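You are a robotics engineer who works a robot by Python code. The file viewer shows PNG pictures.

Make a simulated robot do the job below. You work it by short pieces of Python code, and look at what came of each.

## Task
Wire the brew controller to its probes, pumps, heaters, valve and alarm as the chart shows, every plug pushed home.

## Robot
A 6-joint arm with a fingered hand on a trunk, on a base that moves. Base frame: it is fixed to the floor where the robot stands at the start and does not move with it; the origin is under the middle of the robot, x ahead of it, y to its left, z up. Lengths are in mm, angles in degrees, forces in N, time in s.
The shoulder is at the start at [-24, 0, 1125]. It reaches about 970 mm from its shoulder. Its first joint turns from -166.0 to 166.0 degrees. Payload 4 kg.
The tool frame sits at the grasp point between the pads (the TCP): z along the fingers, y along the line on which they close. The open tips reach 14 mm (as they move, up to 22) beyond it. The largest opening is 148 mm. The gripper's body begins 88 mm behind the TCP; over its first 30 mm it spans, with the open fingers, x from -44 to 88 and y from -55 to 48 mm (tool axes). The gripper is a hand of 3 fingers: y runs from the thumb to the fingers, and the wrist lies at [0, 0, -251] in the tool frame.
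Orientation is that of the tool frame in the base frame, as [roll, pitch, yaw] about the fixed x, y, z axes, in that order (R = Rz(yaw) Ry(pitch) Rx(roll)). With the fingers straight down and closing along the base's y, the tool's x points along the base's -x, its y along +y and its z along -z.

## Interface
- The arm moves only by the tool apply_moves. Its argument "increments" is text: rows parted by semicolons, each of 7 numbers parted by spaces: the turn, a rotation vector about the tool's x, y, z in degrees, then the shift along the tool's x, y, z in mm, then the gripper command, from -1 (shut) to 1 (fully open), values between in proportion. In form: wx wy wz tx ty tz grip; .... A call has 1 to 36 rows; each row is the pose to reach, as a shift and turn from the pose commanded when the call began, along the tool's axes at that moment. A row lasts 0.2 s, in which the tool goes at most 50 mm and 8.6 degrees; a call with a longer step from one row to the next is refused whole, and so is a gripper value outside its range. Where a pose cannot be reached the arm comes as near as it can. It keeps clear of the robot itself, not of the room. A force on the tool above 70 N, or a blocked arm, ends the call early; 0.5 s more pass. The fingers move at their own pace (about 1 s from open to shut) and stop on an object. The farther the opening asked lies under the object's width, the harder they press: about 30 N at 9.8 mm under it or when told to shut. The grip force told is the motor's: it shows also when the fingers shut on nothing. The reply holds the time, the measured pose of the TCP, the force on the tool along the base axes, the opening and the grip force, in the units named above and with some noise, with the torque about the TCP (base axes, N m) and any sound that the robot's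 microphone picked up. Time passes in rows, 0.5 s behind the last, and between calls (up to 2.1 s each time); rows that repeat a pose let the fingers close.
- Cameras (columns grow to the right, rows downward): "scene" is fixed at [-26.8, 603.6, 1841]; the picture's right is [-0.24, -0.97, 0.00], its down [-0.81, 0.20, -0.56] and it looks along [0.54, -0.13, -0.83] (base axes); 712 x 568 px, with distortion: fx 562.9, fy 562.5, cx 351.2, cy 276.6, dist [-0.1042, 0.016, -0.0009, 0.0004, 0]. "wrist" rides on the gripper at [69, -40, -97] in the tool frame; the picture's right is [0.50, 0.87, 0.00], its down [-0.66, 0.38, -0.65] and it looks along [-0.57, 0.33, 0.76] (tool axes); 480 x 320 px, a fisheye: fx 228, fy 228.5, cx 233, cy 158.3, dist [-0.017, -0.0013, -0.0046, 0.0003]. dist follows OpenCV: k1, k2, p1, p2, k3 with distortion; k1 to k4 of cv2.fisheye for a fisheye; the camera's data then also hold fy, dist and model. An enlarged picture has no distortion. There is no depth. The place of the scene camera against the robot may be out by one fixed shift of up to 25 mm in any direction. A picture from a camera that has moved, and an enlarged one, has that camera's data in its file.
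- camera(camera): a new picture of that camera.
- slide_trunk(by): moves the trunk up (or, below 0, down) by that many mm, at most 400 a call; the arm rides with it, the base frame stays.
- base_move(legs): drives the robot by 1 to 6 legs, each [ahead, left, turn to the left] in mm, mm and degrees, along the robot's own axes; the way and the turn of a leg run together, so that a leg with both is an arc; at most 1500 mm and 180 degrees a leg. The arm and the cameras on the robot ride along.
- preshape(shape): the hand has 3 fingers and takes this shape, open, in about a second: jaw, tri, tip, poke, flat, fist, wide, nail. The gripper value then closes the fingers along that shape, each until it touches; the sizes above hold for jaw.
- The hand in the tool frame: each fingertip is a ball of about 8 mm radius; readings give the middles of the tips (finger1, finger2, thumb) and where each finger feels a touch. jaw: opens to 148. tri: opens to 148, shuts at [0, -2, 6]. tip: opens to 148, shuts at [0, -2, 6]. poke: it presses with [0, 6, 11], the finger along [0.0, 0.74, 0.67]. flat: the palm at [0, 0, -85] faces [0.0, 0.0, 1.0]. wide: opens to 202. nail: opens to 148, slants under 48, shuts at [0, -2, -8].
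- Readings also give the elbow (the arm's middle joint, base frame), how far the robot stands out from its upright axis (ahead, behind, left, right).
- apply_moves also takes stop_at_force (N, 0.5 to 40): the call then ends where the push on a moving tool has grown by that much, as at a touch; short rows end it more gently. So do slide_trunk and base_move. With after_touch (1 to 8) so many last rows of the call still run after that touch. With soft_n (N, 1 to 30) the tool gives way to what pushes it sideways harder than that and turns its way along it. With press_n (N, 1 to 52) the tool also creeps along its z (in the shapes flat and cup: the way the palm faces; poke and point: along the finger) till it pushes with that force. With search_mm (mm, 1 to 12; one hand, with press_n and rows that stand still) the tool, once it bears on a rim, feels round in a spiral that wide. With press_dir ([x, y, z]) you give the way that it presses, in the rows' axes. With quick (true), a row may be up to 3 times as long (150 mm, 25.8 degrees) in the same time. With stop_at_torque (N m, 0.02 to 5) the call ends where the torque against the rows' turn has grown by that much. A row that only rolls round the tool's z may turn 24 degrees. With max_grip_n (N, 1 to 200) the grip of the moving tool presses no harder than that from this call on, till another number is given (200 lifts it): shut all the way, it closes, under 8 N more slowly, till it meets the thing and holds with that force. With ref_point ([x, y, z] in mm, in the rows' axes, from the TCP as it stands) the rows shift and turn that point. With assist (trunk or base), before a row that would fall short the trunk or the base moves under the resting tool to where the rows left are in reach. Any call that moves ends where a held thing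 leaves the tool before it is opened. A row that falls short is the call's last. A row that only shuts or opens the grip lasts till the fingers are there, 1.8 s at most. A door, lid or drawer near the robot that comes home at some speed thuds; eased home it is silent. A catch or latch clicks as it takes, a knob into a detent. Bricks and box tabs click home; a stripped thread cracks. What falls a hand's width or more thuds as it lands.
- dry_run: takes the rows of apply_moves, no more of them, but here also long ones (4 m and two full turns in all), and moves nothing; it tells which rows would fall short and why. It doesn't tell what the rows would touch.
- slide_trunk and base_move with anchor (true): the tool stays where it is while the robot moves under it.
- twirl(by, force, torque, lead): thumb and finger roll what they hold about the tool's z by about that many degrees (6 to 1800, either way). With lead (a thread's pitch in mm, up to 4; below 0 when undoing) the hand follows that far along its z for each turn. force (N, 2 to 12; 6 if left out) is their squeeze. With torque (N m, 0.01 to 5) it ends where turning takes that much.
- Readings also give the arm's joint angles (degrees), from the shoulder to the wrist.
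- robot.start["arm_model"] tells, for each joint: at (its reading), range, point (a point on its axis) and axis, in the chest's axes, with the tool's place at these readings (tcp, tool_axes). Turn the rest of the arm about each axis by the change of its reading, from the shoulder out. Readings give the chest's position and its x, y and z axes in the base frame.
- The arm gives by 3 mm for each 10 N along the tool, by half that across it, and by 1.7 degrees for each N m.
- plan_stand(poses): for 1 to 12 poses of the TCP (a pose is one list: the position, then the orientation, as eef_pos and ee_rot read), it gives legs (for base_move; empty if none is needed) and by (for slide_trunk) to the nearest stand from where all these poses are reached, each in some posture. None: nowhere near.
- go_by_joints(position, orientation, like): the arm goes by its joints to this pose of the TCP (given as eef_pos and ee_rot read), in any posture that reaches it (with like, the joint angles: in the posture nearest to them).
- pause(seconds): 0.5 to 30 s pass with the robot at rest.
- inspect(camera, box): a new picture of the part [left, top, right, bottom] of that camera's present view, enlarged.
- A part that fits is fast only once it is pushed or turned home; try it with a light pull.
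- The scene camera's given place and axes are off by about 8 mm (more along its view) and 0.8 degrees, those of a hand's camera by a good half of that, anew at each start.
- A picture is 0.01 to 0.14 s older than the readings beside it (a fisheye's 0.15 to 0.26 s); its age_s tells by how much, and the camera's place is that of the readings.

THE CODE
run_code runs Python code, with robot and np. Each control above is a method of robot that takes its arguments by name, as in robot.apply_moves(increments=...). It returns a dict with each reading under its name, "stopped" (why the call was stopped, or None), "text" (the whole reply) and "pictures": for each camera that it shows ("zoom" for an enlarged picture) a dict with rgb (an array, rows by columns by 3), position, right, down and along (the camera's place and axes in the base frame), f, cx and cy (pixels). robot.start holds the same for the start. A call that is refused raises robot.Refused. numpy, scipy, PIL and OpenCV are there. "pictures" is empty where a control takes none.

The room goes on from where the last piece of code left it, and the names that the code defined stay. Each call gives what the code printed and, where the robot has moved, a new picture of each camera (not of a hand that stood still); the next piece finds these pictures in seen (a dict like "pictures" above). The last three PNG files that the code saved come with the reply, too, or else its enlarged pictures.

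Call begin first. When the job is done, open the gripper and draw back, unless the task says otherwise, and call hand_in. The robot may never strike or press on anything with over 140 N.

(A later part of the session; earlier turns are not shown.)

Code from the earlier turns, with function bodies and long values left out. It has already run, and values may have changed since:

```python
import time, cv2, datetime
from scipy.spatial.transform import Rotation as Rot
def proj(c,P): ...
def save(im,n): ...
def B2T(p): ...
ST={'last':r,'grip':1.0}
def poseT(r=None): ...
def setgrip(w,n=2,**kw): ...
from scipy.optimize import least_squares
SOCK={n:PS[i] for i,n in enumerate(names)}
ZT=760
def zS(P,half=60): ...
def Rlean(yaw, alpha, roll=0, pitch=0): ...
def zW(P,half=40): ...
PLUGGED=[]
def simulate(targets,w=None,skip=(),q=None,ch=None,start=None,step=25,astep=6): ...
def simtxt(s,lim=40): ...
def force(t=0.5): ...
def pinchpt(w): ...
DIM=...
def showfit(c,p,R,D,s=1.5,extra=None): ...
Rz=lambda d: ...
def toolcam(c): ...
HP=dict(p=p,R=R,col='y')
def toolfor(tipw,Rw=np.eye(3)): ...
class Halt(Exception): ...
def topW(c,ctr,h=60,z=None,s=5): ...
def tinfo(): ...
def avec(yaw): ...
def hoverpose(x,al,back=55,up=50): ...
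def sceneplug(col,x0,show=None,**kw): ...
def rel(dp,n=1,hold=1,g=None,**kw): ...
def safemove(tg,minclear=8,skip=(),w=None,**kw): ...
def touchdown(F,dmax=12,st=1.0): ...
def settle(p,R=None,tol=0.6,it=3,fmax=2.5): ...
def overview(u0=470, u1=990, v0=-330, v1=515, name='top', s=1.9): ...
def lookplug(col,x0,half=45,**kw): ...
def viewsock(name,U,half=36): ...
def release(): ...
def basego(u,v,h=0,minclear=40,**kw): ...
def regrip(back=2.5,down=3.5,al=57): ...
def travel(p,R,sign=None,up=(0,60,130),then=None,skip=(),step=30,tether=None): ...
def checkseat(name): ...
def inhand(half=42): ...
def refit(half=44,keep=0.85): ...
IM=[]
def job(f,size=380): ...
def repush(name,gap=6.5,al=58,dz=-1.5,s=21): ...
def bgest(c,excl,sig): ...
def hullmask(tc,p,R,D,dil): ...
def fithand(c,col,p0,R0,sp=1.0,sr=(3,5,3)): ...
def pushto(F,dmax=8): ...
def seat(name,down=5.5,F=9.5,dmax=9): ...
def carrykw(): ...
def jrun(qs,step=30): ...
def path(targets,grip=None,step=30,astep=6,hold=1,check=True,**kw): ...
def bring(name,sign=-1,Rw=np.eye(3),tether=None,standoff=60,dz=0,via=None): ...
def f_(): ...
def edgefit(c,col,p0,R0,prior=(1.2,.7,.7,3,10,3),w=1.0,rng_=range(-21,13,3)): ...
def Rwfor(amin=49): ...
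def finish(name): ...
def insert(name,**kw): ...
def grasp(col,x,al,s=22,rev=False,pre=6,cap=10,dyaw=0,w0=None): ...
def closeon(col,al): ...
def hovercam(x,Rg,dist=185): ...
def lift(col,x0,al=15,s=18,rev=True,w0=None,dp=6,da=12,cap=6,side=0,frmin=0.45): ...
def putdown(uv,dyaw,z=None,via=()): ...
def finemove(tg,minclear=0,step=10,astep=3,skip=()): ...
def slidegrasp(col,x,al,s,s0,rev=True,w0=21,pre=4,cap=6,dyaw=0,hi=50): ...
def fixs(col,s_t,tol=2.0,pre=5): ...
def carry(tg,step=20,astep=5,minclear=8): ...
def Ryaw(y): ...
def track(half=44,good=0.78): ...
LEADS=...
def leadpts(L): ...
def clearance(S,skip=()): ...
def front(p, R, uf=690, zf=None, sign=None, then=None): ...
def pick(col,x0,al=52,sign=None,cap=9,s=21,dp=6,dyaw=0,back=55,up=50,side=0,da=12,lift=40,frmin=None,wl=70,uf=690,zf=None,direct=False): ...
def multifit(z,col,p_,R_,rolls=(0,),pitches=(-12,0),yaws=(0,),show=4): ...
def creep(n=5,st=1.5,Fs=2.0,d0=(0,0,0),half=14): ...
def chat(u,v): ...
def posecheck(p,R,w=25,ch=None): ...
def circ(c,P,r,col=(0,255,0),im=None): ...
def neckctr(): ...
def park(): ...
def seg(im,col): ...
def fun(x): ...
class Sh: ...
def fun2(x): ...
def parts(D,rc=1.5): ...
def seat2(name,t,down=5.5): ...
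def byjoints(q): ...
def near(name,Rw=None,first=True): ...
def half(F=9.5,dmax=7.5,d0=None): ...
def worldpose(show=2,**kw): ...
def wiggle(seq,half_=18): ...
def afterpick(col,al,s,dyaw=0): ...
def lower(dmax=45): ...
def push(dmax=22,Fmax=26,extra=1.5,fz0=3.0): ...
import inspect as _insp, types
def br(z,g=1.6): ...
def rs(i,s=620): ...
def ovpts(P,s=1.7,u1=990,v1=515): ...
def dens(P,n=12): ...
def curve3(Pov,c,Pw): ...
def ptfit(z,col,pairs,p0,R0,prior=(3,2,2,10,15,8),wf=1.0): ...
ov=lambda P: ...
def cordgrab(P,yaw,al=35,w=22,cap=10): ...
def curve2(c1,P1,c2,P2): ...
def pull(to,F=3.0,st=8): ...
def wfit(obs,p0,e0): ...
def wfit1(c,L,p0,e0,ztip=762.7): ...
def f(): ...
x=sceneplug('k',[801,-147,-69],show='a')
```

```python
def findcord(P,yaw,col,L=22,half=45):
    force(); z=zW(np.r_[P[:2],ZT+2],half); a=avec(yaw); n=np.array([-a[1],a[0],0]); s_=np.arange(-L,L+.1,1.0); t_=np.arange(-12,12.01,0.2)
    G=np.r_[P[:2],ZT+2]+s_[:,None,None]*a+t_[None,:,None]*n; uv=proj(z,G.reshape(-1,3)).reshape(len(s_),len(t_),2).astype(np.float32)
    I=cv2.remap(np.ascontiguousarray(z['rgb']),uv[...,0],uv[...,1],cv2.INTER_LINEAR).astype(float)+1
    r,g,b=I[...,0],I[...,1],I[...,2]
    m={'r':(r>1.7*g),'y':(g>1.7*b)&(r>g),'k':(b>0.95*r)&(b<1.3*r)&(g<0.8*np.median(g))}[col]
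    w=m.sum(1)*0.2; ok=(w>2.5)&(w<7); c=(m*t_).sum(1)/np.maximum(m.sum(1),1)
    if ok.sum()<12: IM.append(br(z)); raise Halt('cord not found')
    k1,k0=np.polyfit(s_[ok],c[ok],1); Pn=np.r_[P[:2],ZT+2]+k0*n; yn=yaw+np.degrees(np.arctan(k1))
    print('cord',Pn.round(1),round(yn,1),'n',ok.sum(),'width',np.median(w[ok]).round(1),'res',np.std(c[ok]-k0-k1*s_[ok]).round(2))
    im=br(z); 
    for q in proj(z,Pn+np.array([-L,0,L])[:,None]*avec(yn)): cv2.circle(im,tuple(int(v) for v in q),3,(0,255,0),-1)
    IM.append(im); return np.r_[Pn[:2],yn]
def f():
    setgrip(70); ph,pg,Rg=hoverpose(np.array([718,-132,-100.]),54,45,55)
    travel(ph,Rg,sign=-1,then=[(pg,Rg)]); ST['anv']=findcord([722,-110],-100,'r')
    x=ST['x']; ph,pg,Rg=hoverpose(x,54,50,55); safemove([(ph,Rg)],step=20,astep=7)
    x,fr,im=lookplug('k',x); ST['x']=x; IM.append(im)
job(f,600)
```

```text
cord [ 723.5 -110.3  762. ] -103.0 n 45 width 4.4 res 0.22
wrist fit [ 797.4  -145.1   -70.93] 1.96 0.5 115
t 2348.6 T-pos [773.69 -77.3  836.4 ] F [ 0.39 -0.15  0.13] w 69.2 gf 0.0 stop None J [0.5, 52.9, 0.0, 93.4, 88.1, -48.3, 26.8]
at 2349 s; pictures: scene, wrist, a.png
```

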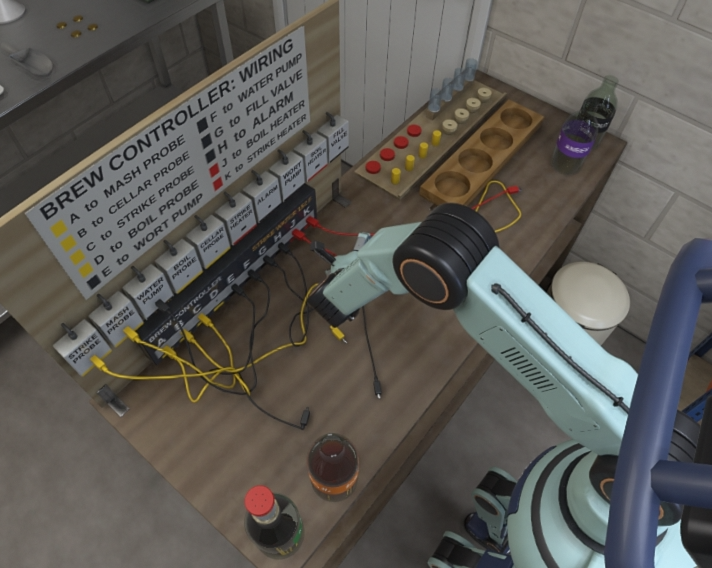

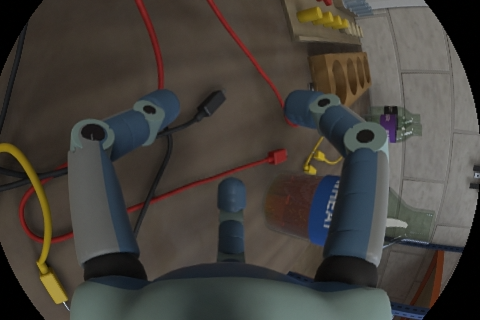

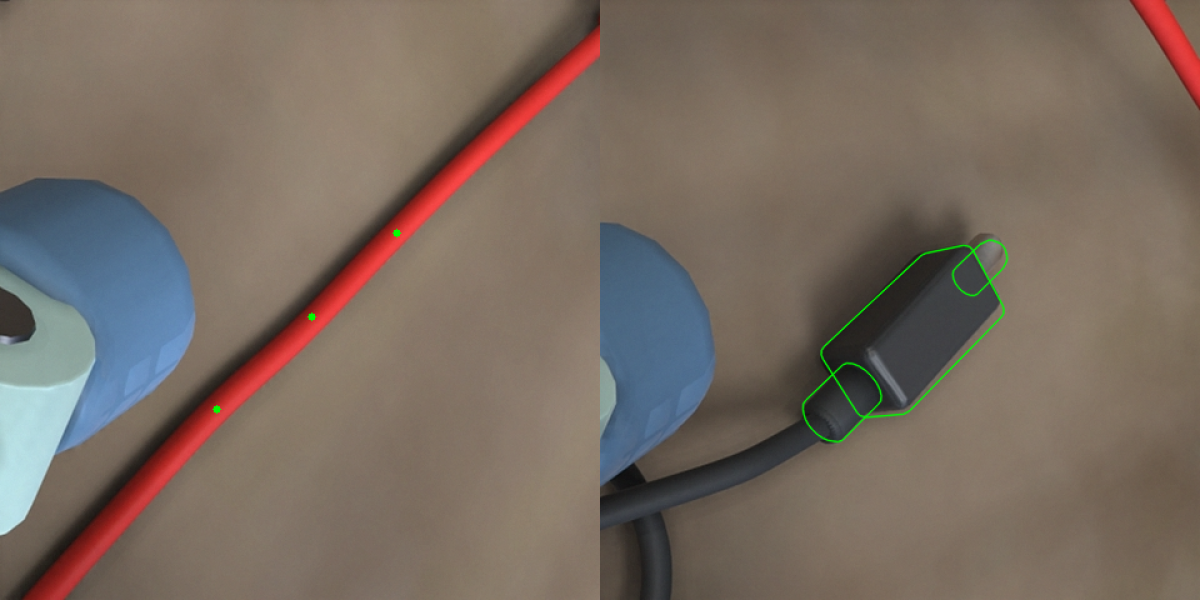

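```python
def deepen(anv,al,soft=3.5,cap=7,Fz=7):
    Rg=Rlean(anv[2],al); P=np.r_[anv[:2],ZT+9.3]; pp=pinchpt(13)
    safemove([(P+[0,0,14]-Rg@pp,Rg)],step=14,astep=6,minclear=3); settle(P+[0,0,8]-Rg@pp,Rg,tol=0.8); IM.append(br(inhand(44),1.7))
    r=rel([0,0,-4],n=1,hold=2); tinfo()
    for k in range(7):
        r=rel([0,0,-1.6],hold=3,max_grip_n=soft); f=B2T(r['mean force']); tinfo()
        if f[2]>Fz: break
    IM.append(br(inhand(44),1.7))
    rel([0,0,0],hold=2,max_grip_n=cap); rel([0,0,22],n=3,hold=3); tinfo()
def f():
    x=ST['x']+[0.5,0,1.5]; grasp('k',x,54,s=22,cap=6)
    rel([0,0,14],n=3,hold=1,max_grip_n=9); IM.append(br(inhand(44),1.7))
    deepen(ST['anv'],54); IM.append(br(inhand(44),1.7))
job(f,450)
```

```text
z 780.3 F [1.42 0.56 7.54] tipz [793.1 769.1 769.2] r [19.8 19.7 19.9] w 23.1 gf 0.0 [(1, [-3.7, -0.1, -9.3], np.float64(759.9)), (2, [0.3, -4.9, -9.1], np.float64(760.1))]
note: stopped in row 2: the held thing left the tool; the commanded pose is now the measured one
   z 776.7 F [0.47 0.69 1.6 ] tipz [782.8 770.3 768.5] r [ 9.3 12.2 14.3] w 13.7 gf 2.8 [(1, [3.6, 2.0, -1.8], np.float64(768.6)), (2, [-4.0, -4.1, -2.9], np.float64(765.5))]
   z 782.7 F [ 0.02  0.25 -0.36] tipz [786.7 776.3 774.5] r [ 7.3 12.2 14.3] w 12.9 gf 3.9 [(1, [5.8, -0.6, -0.1], np.float64(776.2)), (2, [-7.3, 1.0, 0.5], np.float64(775.0))]
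   z 779.9 F [-0.12  0.44  0.8 ] tipz [785.7 773.5 771.7] r [ 9.2 12.2 14.3] w 13.0 gf 2.7 [(1, [5.9, -1.4, -0.6], np.float64(772.9)), (2, [-6.8, 1.0, 0.2], np.float64(771.9))]
   z 779.4 F [ 0.26 -0.36  1.67] tipz [785.2 773.3 771.2] r [ 9.2 13.1 14.3] w 12.9 gf 3.3 [(1, [6.0, -1.8, -0.2], np.float64(773.1)), (2, [-6.7, 0.3, -0.4], np.float64(770.8))]
   z 777.7 F [-0.04 -1.24  2.81] tipz [782.7 771.6 769.7] r [ 9.4 13.1 13.1] w 12.3 gf 3.5 [(0, [-5.3, -3.1, -6.5], np.float64(776.2)), (1, [6.0, -1.6, -0.7], np.float64(770.9)), (2, [-4.9, 0.2, -1.4], np.float64(768.3))]
   z 777.5 F [-0.46 -0.9   6.16] tipz [783.5 771.4 769.5] r [10.3 13.1 13.1] w 12.9 gf 3.6 [(0, [-5.1, -3.4, -7.6], np.float64(775.9)), (1, [5.3, -1.8, 0.1], np.float64(771.5)), (2, [-4.5, -1.0, -2.9], np.float64(766.6))]
   z 776.3 F [ 0.38 -1.65 11.48] tipz [782.3 770.2 768.3] r [10.3 13.1 13.1] w 13.0 gf 3.2 [(0, [-5.4, -3.4, -7.0], np.float64(775.2)), (1, [5.8, -1.5, -0.4], np.float64(769.8)), (2, [-4.2, -2.0, -4.4], np.float64(763.8))]
   z 795.7 F [ 0.27  0.42 -0.43] tipz [799.5 789.7 786.4] r [ 6.9 12.8 13.7] w 12.8 gf 4.6 [(0, [0.5, -0.1, -6.6], np.float64(792.9)), (1, [7.0, -1.3, -1.2], np.float64(788.5)), (2, [-5.3, 2.2, 0.5], np.float64(786.9))]
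t 2378.0 T-pos [ 724.14 -108.99  795.7 ] F [ 0.27  0.42 -0.43] w 12.8 gf 4.6 stop None J [2.5, 65.4, 0.0, 70.4, 121.1, -67.2, 20.6]
at 2378 s; pictures: scene, wrist, a.png
```

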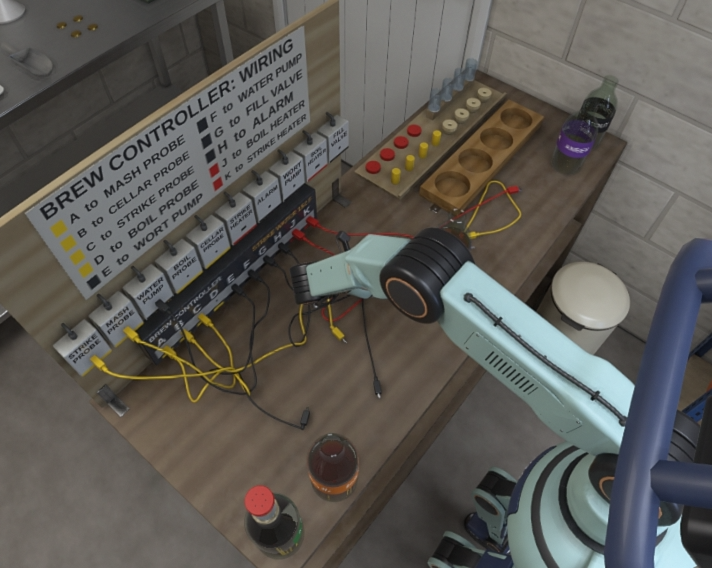

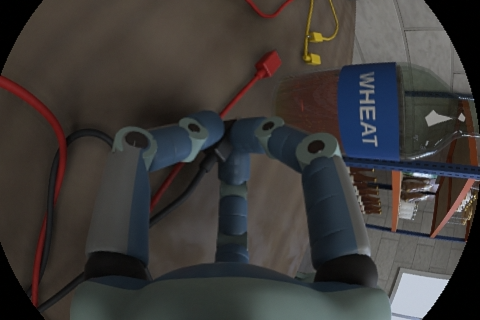

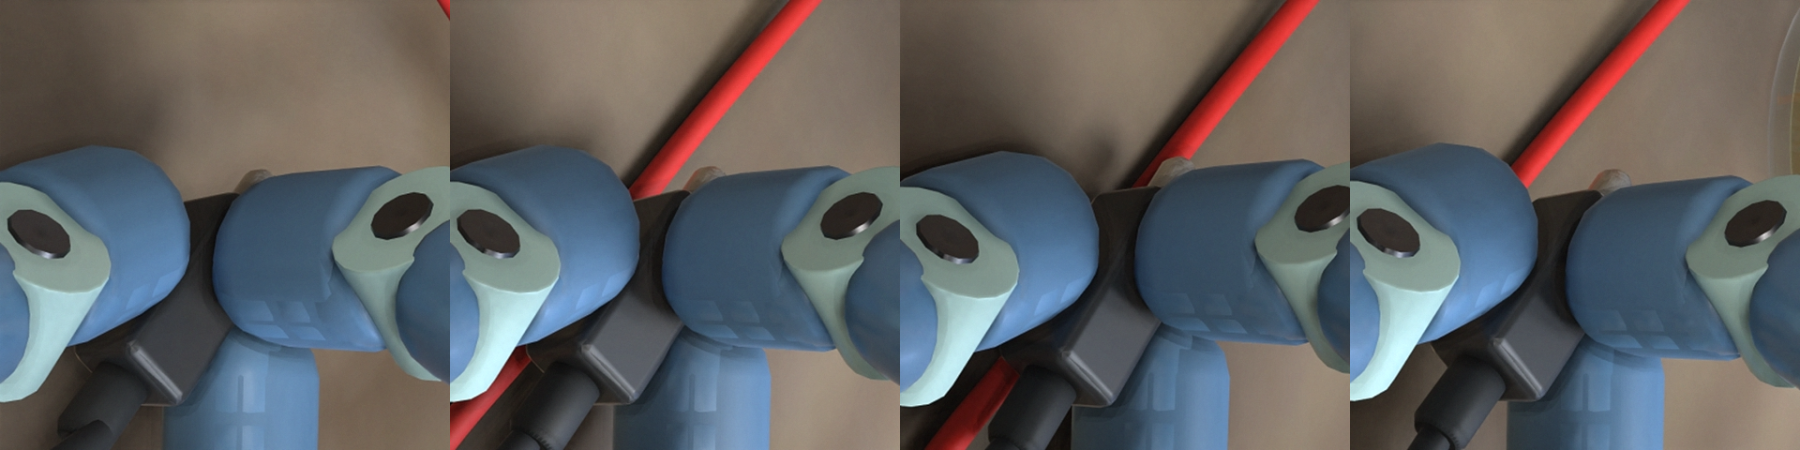

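```python
z=inhand(44); ST['z']=z; k=480/450
Rl=Rlean(0,54); p0=pinchpt(12)+Rl.T@np.array([20,-1.,-1.5]); R0=Rl.T; HP.update(col='k',p0=p0,R0=R0)
res=multifit(z,'k',p0,R0,pitches=(-8,4),yaws=(0,),rolls=(-8,8),show=3); p,R=poseT(); ST['res']=res
ims=[br(z,1.7)]
for r in res[:2]:
    print('  yaw,pitch(+down),roll',Rot.from_matrix(R@r[2]).as_euler('ZYX',degrees=True).round(1),'face',(p+R@r[1]).round(1)); ims.append(showfit(toolcam(z),r[1],r[2],DIM['k'],s=1))
save(np.hstack(ims),'a')
```

```text
(-8, 4, 0) [-1.  -0.8 -0.6  2.5  6.1 -3.2] 0.704 lean 63 [[-15.4, 0.4, 16.1], [-18.3, -10.4, 4.5], [-19.8, 13.5, 3.4]]
(-8, -8, 0) [-2.   0.2 -0.2  0.7  7.3 -3.2] 0.509 lean 53 [[-12.0, -0.6, 14.8], [-16.7, -11.2, 3.7], [-18.9, 12.6, 3.4]]
(8, 4, 0) [-2.2 -0.1 -0.7  2.2 -4.  -1.7] 0.46 lean 54 [[-12.2, 3.0, 14.8], [-17.1, -10.2, 7.1], [-18.4, 12.5, -0.2]]
  yaw,pitch(+down),roll [-106.8    9.8   -5.9] face [ 716.7 -126.6  781.1]
  yaw,pitch(+down),roll [-107.    -1.    -6.9] face [ 717.5 -126.5  784.9]
at 2378 s; pictures: a.png
```

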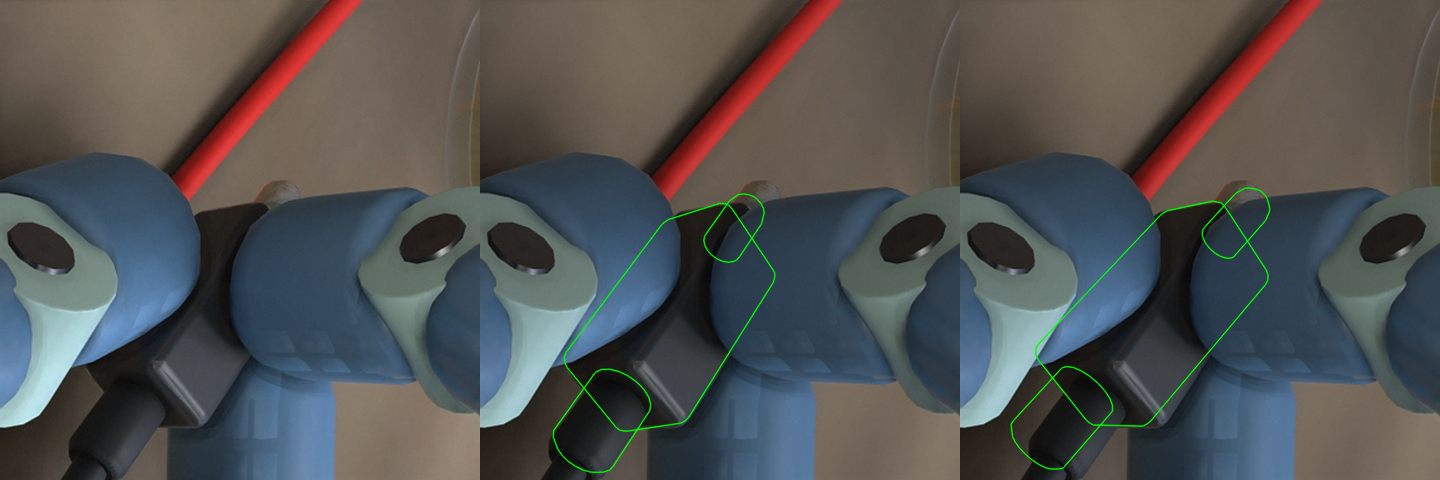

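```python
tc=toolcam(z); t=np.array(ST['last']['fingertips']); ctr=np.array([-21.,0,2.])
def fun(x):
    R=R0@Rot.from_rotvec(np.radians(x[3:6])).as_matrix(); return p0+R0@(ctr+x[:3])-R@ctr,R
def res_(x):
    p,R=fun(x); w,h=x[6]/2-.5,x[7]/2-.5
    L=[((-27.5,w,h),(157,362)),((-27.5,-w,h),(204,420)),((-27.5,w,-h),(91,371)),((-.5,w,h),(266,208)),((-.5,w,-h),(197,214)),((8.5,0,0),(281,196)),((-37.6,0,0),(100,460))]
    tl=(t-p)@R
    return np.r_[np.concatenate([(proj(tc,p+R@np.array(P))-np.array(uv))/3 for P,uv in L]),(tl[1,1]+tl[2,1])/1.0]
s=least_squares(res_,np.r_[np.zeros(6),12,13]); p_,R_=fun(s.x); print(s.x.round(1),s.fun.round(1),((t-p_)@R_).round(1),np.degrees(np.arcsin(R_[2,0])))
D=dict(DIM['k']); D.update(W=s.x[6],H=s.x[7]); save(showfit(tc,p_,R_,D,s=1.4),'a')
print(Rot.from_matrix(poseT()[1]@R_).as_euler('ZYX',degrees=True))
```

```text
[-3.1  0.9  3.4 -1.7  6.9 -1.6 10.2 12.2] [ 0.5  0.2 -0.6  0.3 -0.4 -0.9 -0.1 -1.   0.5  1.3 -0.3 -0.3  0.2  0.3  0.1] [[-12.3  -0.5  12.2]
 [-16.2 -11.8   1.5]
 [-16.9  12.   -1.1]] 60.842709830638604
[-104.49    7.06   -1.7 ]
at 2378 s; pictures: a.png
```

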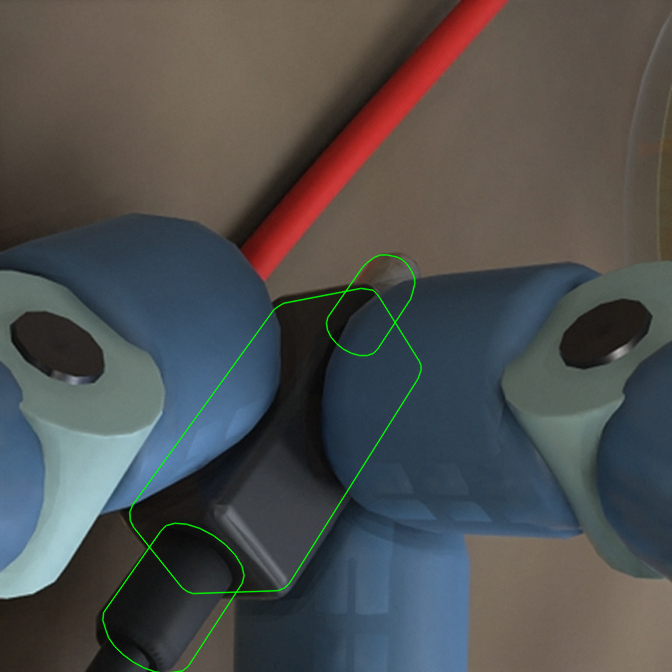

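```python
DK=dict(DIM['k']); DIM['k'].update(W=10.8,H=12.8)
p2,R2,x_,s0,s1=edgefit(z,'k',p_,R_,rng_=range(-3,4,3)); print(x_.round(1),s0,s1,((t-p2)@R2).round(1)); HP.update(p=p2,R=R2,fr=0.8)
def f():
    p,R=poseT(); rel([0,0,0],hold=0,max_grip_n=8.5)
    pp,Rt=toolfor(SOCK['ALARM']-[50,0,-5])
    carry([(np.array([735,-90,850.]),R),(np.array([770,-35,885.]),Ryaw(-50)),(np.array([825,11,925.]),Ryaw(0)),(pp,Rt)],step=20,astep=6)
    tinfo(); IM.append(track())
job(f,600)
```

```text
[-0.1  0.  -0.7 -1.1 -2.7  0.5] 0.5965338221886558 0.7299456556272251 [[-11.8  -0.8  12.4]
 [-16.3 -11.9   1.7]
 [-16.9  12.   -0.4]]
q [ 13.  35.   0. 104. -31. -27.  85.] err 0.0 jump 11 marg 31 clear {'table': 36}
cable force [-0.07 -0.06 -0.54] 12.5
   z 980.4 F [-0.07 -0.06 -0.54] tipz [984.6 973.9 972.8] r [ 7.5 12.8 12.8] w 12.5 gf 5.5 [(0, [2.6, -0.0, -6.5], np.float64(978.1)), (1, [0.2, 4.9, -0.8], np.float64(973.1)), (2, [-1.7, -5.9, -0.4], np.float64(972.3))]
track [-0.1 -0.6 -0.3 -1.9 -6.6  2.1] 0.47 0.76 taken lean 52
t 2391.4 T-pos [870.96  11.82 980.4 ] F [-0.12  0.38 -0.5 ] w 12.5 gf 6.0 stop None J [12.9, 35.0, 0.0, 103.5, -31.1, -27.0, 84.8]
at 2392 s; pictures: scene, wrist, a.png
```

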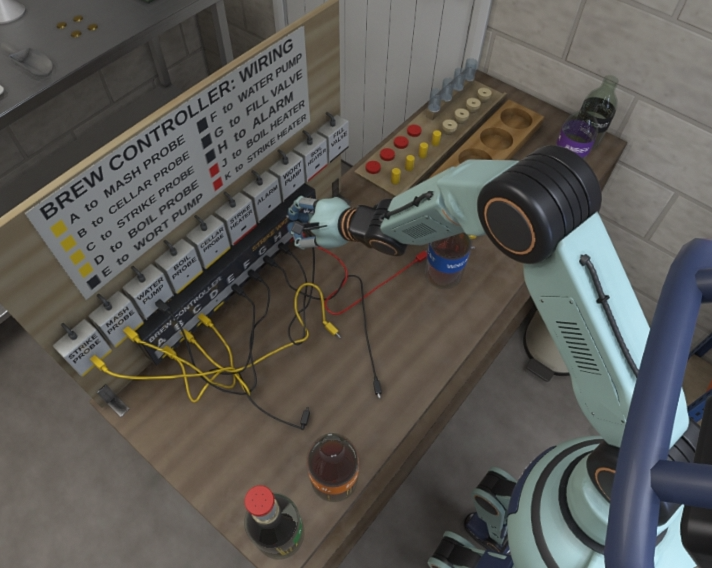

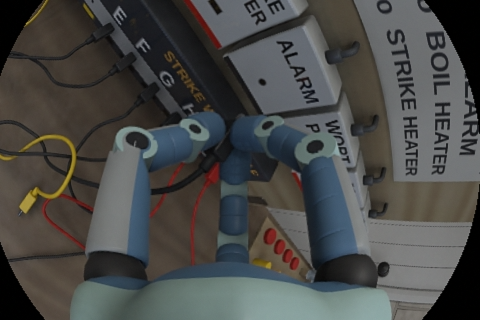

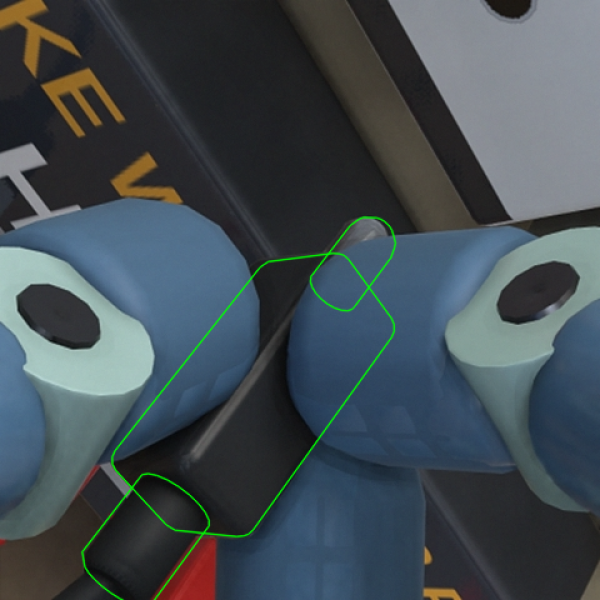

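```python
def f():
    near('ALARM'); tinfo(); p,R=poseT(); print(Rot.from_matrix(R@HP['R']).as_euler('ZYX',degrees=True))
job(f,500)
```

```text
track [ 0.3  0.4 -1.   1.3 -4.7 -0.4] 0.44 0.81 taken lean 47
lean in hand 47, nose up 2
J [ 11.1  38.6   0.   89.  -71.2 -11.  128.3]
track [-0.6  0.3 -0.7  1.3 -1.7 -1.9] 0.29 0.71 taken lean 45
hole [949.     8.16 964.27] size [7.   6.88] tip [936.75  11.89 968.2 ] tip-hole [-12.25   3.73   3.93]
hole [949.     9.02 965.23] size [6.88 6.62] tip [943.01   8.9  964.7 ] tip-hole [-5.99 -0.12 -0.53]
hole [949.     8.38 964.68] size [7.62 7.38] tip [945.45   7.8  964.4 ] tip-hole [-3.55 -0.57 -0.28]
   z 972.2 F [-0.12  0.22 -0.15] tipz [976.9 965.9 965.2] r [ 8.4 13.1 13.2] w 13.2 gf 5.7 [(0, [6.2, -5.1, -8.3], np.float64(968.6)), (1, [-0.1, 7.3, 0.3], np.float64(966.2)), (2, [0.9, -5.4, 0.2], np.float64(965.4))]
[-1.88 -3.56  1.33]
t 2406.0 T-pos [918.76   8.31 972.2 ] F [-0.12  0.22 -0.15] w 13.2 gf 5.7 stop None J [11.4, 40.0, 0.0, 86.9, -75.4, -10.9, 132.3]
at 2406 s; pictures: scene, wrist, a.png
```

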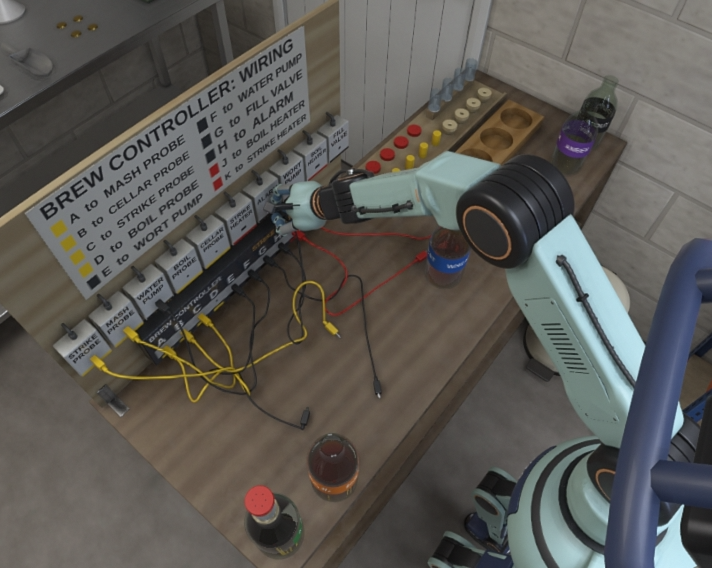

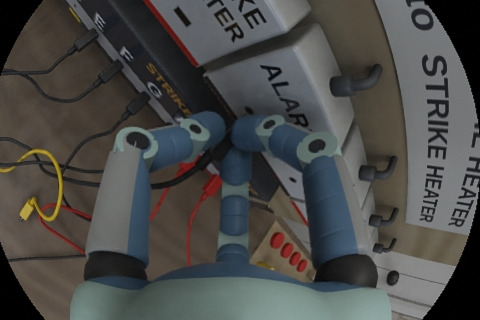

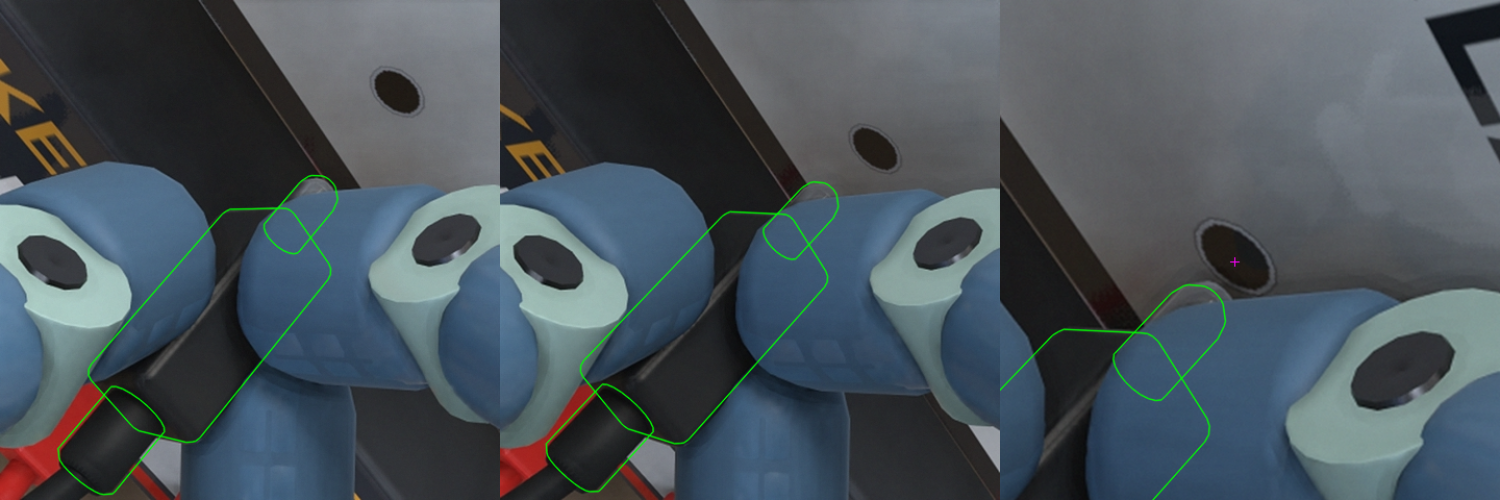

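```python
def f():
    creep(5,st=1.5,Fs=2.0,d0=(0.5,0.6,0.0)); tinfo()
job(f,360)
```

```text
[946.1  10.2 964.4] [ 0.2  0.2 -0. ]
   [948.1   8.8 964. ] [-0.3  0.4  0.4]
   [949.4   9.5 964.9] [-1.3  0.8  1. ]
   [949.4   8.6 965.9] [-2.3  0.3  1.2]
   z 973.7 F [-2.69  0.38  0.56] tipz [977.  966.2 965.5] r [ 7.7 12.5 12.6] w 11.9 gf 8.9 [(0, [6.4, -1.0, -7.3], np.float64(969.7)), (1, [0.6, 5.8, -0.0], np.float64(966.1)), (2, [0.8, -4.6, 0.9], np.float64(966.4))]
t 2414.0 T-pos [922.73   9.06 973.7 ] F [-2.69  0.38  0.56] w 11.9 gf 8.9 stop None J [11.3, 40.5, 0.0, 85.5, -79.4, -10.7, 136.4]
at 2414 s; pictures: scene, wrist, a.png
```

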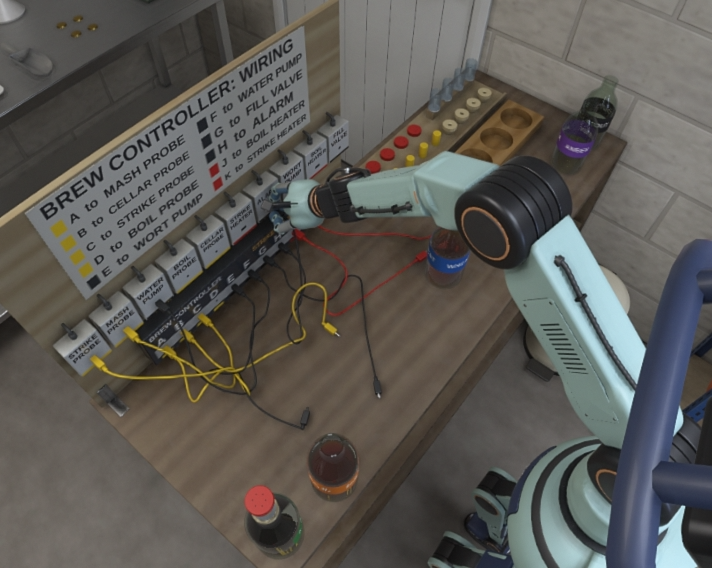

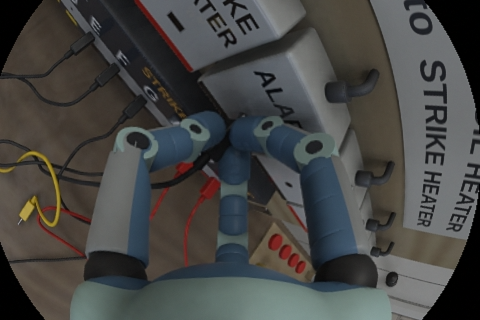

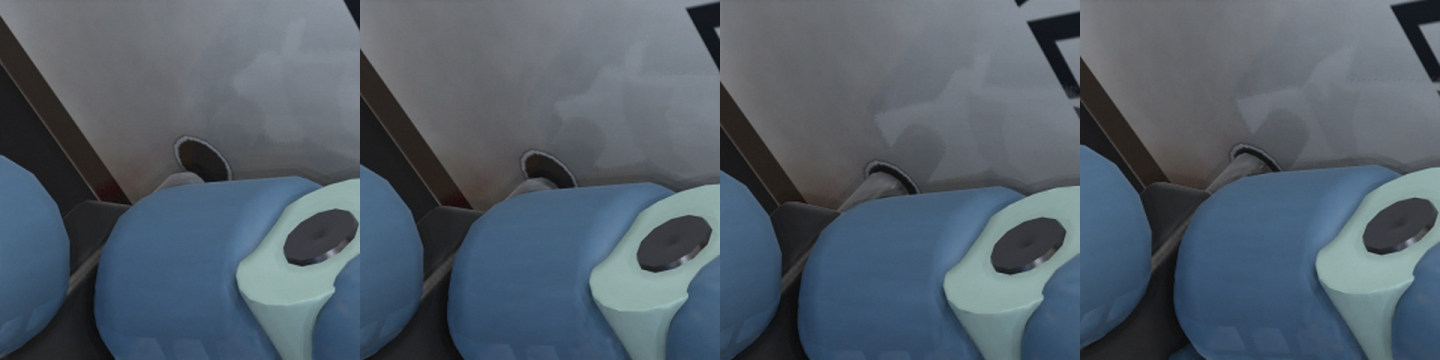

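```python
def f():
    rel([1.5,0,0.5],hold=2,max_grip_n=20); tinfo()
    t_,ok=pushto(13,7.5); ST['t'],ST['ok']=t_,ok; tinfo(); IM.append(br(inhand(44),1.6)); IM.append(br(zS(SOCK['ALARM']-[14,0,0],14),1.6))
job(f,560)
```

```text
z 975.4 F [-4.48 -0.09  2.72] tipz [977.9 968.2 968.1] r [ 3.7 12.4 12.2] w 12.1 gf 20.3 [(0, [4.5, -0.7, -8.2], np.float64(969.8)), (1, [0.1, 5.8, -0.9], np.float64(967.4)), (2, [0.6, -4.3, 0.1], np.float64(968.2))]
   pushto 1.5: -5.9 0.0 2.9  | 3.0: -7.7 0.2 3.3  | 4.5: -9.3 0.4 4.2  | 6.0: -11.3 0.8 4.9  | 7.5: -12.4 0.6 4.7 
   z 976.6 F [-12.45   0.64   4.72] tipz [978.1 970.4 970. ] r [ 3.9 11.3 12. ] w 12.5 gf 20.5 [(0, [2.5, 0.5, -7.5], np.float64(970.7)), (1, [0.8, 3.9, -0.6], np.float64(969.8)), (2, [1.6, -4.0, -0.3], np.float64(969.7))]
t 2422.1 T-pos [927.83   8.83 976.6 ] F [-12.45   0.64   4.72] w 12.5 gf 20.5 stop None J [11.2, 41.1, 0.0, 83.8, -86.4, -10.4, 143.6]
at 2422 s; pictures: scene, wrist, a.png
```

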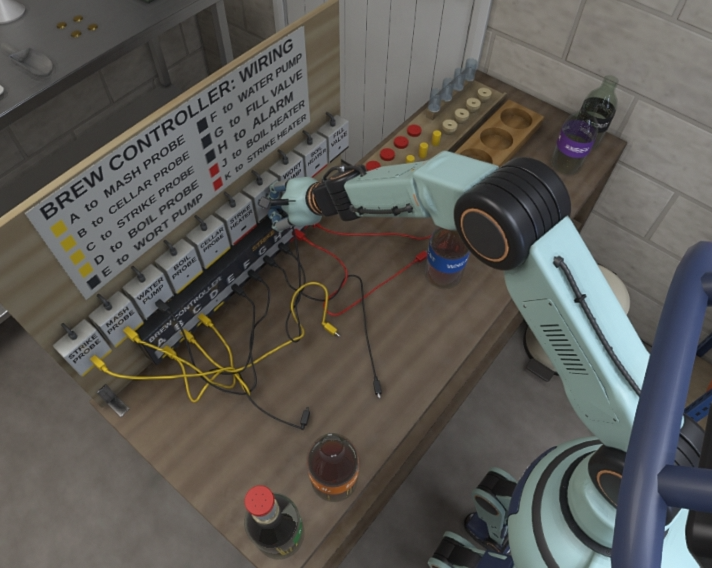

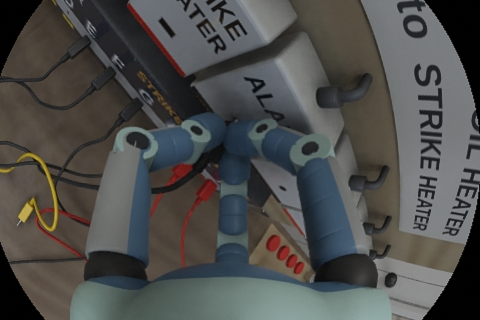

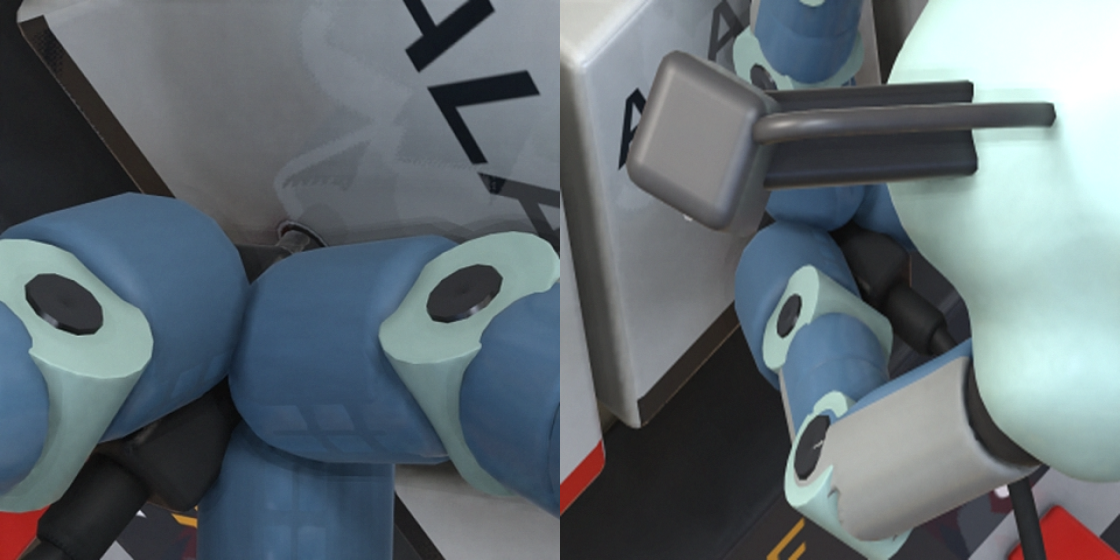

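```python
DIM['k'].update(DK)
def f():
    regrip(back=3.5,down=5.5); IM.append(br(inhand(45),1.6))
    if ST['last']['grip_width']<8: raise Halt('lost')
    ok=push()
    if not ok: IM.append(br(inhand(45),1.6)); raise Halt('no snap')
    release(); PLUGGED.append('ALARM'); IM.append(checkseat('ALARM'))
job(f,500)
```

```text
z 970.5 F [-0.19 -0.15  4.58] tipz [976.7 964.3 964.1] r [ 8.7 12.2 12.4] w 18.9 gf 29.9 [(0, [5.6, 0.3, -6.3], np.float64(970.4)), (1, [-1.0, 4.7, -0.7], np.float64(963.6)), (2, [0.2, -4.8, 0.5], np.float64(964.6))]
   push 3: -4.9 -0.1 5.9  | 6: -9.3 -0 5.6  | 9: -8.6 0.4 4.4 snap | 10.5: -10.3 0.9 3.3 
t 2441.2 T-pos [ 873.63    9.05 1014.9 ] F [ 0.15 -0.08 -0.37] w 26.2 gf 0.0 stop None J [12.7, 31.1, 0.0, 102.0, -36.5, -20.9, 92.7]
at 2441 s; pictures: scene, wrist, a.png
```

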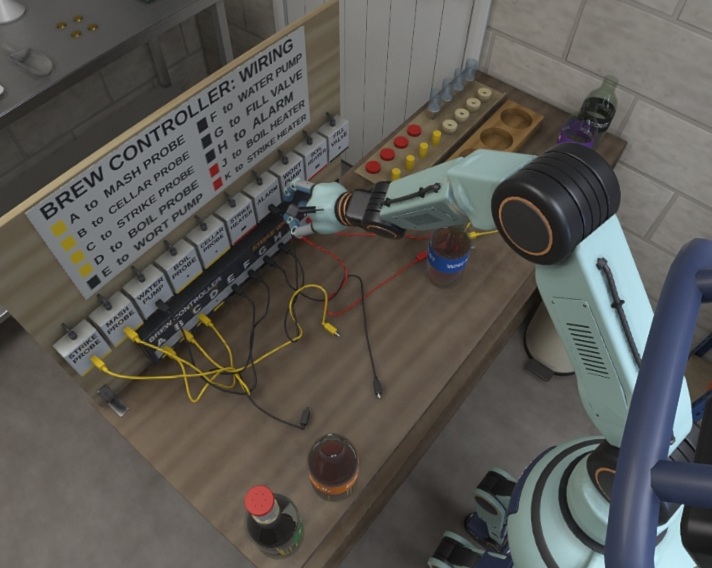

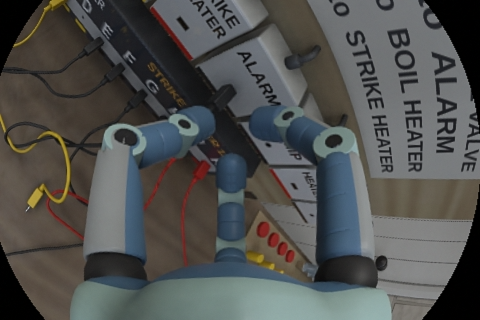

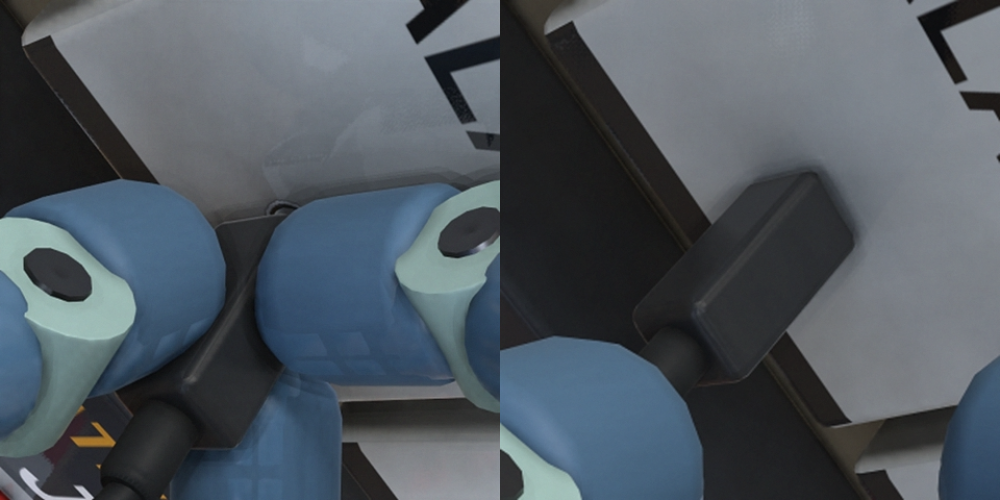

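```python
LEADS['alarm']=[(909,9,966),(875,12,945),(850,20,890),(830,40,820)]
def f():
    p,R=poseT(); safemove([(np.array([800,5,1060.]),R)],step=25,minclear=0); park(); basego(190,-220)
    setgrip(110); travel(np.array([640,-420,1010.]),Rlean(-100,25)); force()
    ST['z1']=zW([640,-430,765],95)
job(f)
save(topW(ST['z1'],[650,-430],190,z=766,s=3),'a')
overview(520,990,-640,200,'top',1.7)
```

```text
base [ 196.82 -225.98    0.  ] None
t 2461.8 T-pos [ 639.8  -421.23 1010.6 ] F [ 0.21  0.16 -0.02] w 108.2 gf 0.0 stop None J [11.1, 20.7, 0.0, 103.2, 150.0, -52.6, -11.1]
at 2462 s; pictures: scene, wrist, a.png, top.png
```

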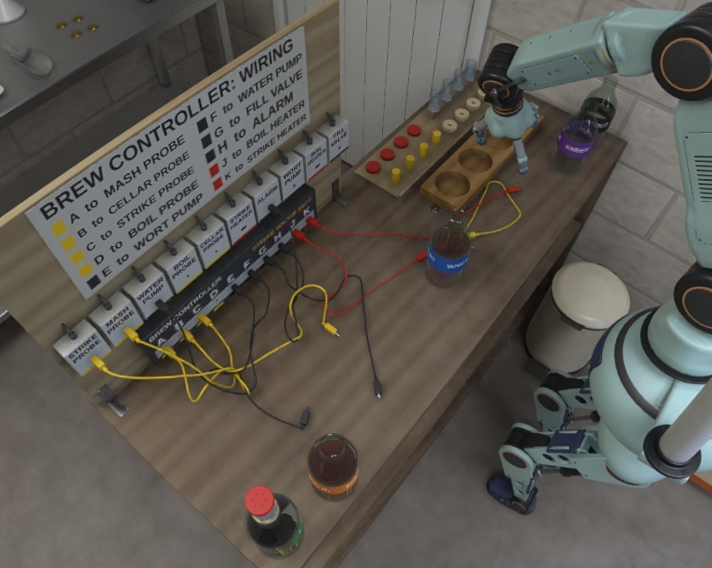

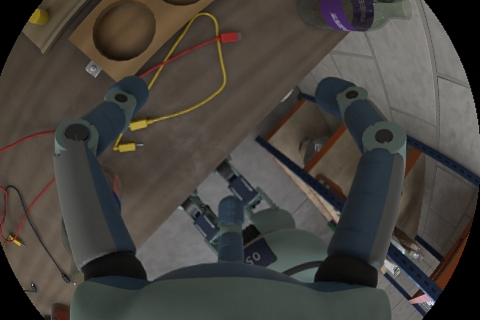

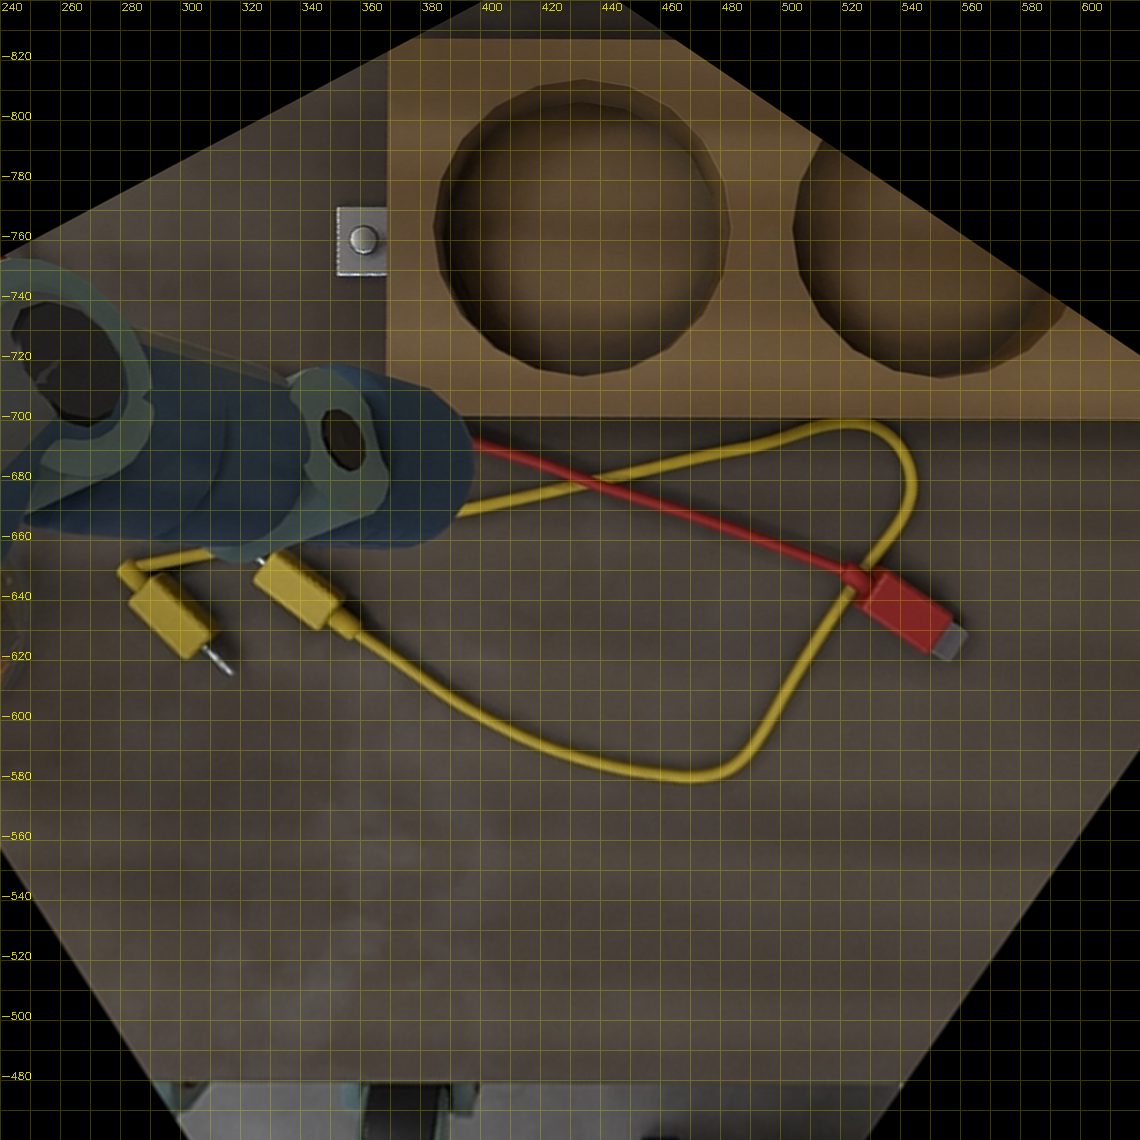

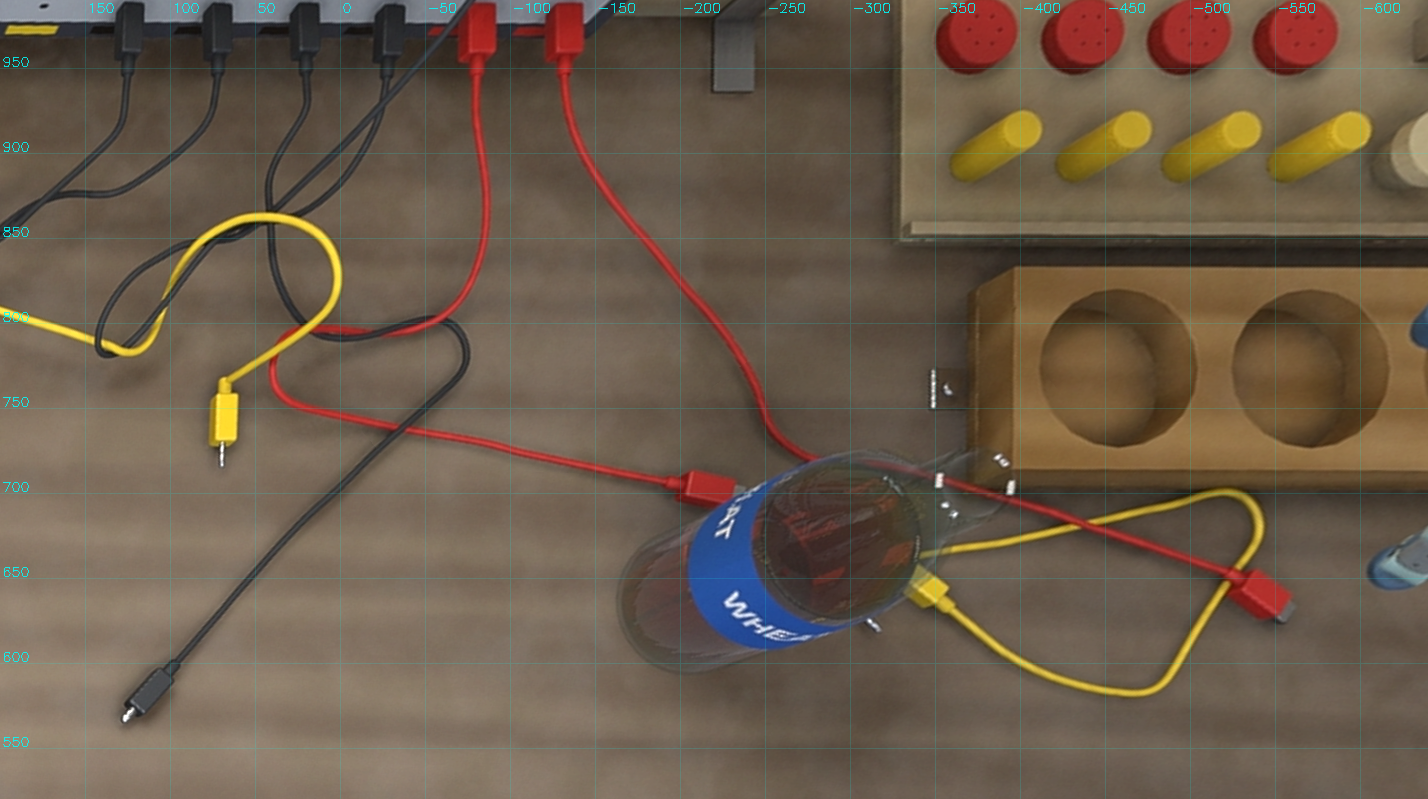

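```python
x=sceneplug('r',[629,-554,-123],show='a'); ST['x']=x
for rev in (180,0):
    print('rev',rev)
    for P,yaw in (((641,-535,769),-123),((765,-300,835),-70),((765,-150,835),-40),((670,-70,775),-20)):
        Rg=Rlean(yaw+rev,15); print('  ',P,posecheck(np.array(P)-Rg@pinchpt(20),Rg))
```

```text
scene fit [ 634.49 -547.58 -126.14] 0.27 0.75 109
rev 180
   (641, -535, 769) [([39, 53, 0, 88, 32, 39, -61], {'rack': 30}), ([39, 53, 0, 88, -148, -39, 119], {'rack': 30})]
   (765, -300, 835) [([12, 52, 0, 72, 17, 58, -72], {}), ([12, 52, 0, 72, -163, -58, 108], {})]
   (765, -150, 835) [([-3, 53, 0, 68, 11, 62, -82], {'wheat': 21})]
   (670, -70, 775) [([-14, 52, 0, 86, 9, 48, -93], {'wheat': 11})]
rev 0
   (641, -535, 769) [([27, 52, 0, 88, 161, -37, -8], {'rack': 6})]
   (765, -300, 835) [([2, 45, 0, 87, 157, -37, -34], {}), ([2, 45, 0, 87, -23, 37, 146], {})]
   (765, -150, 835) [([-12, 44, 0, 90, 154, -32, -47], {'wheat': 35}), ([-12, 44, 0, 90, -26, 32, 133], {'wheat': 35})]
   (670, -70, 775) [([-21, 44, 0, 107, 129, -16, -30], {}), ([-21, 44, 0, 107, -51, 16, 150], {})]
at 2462 s; pictures: a.png
```

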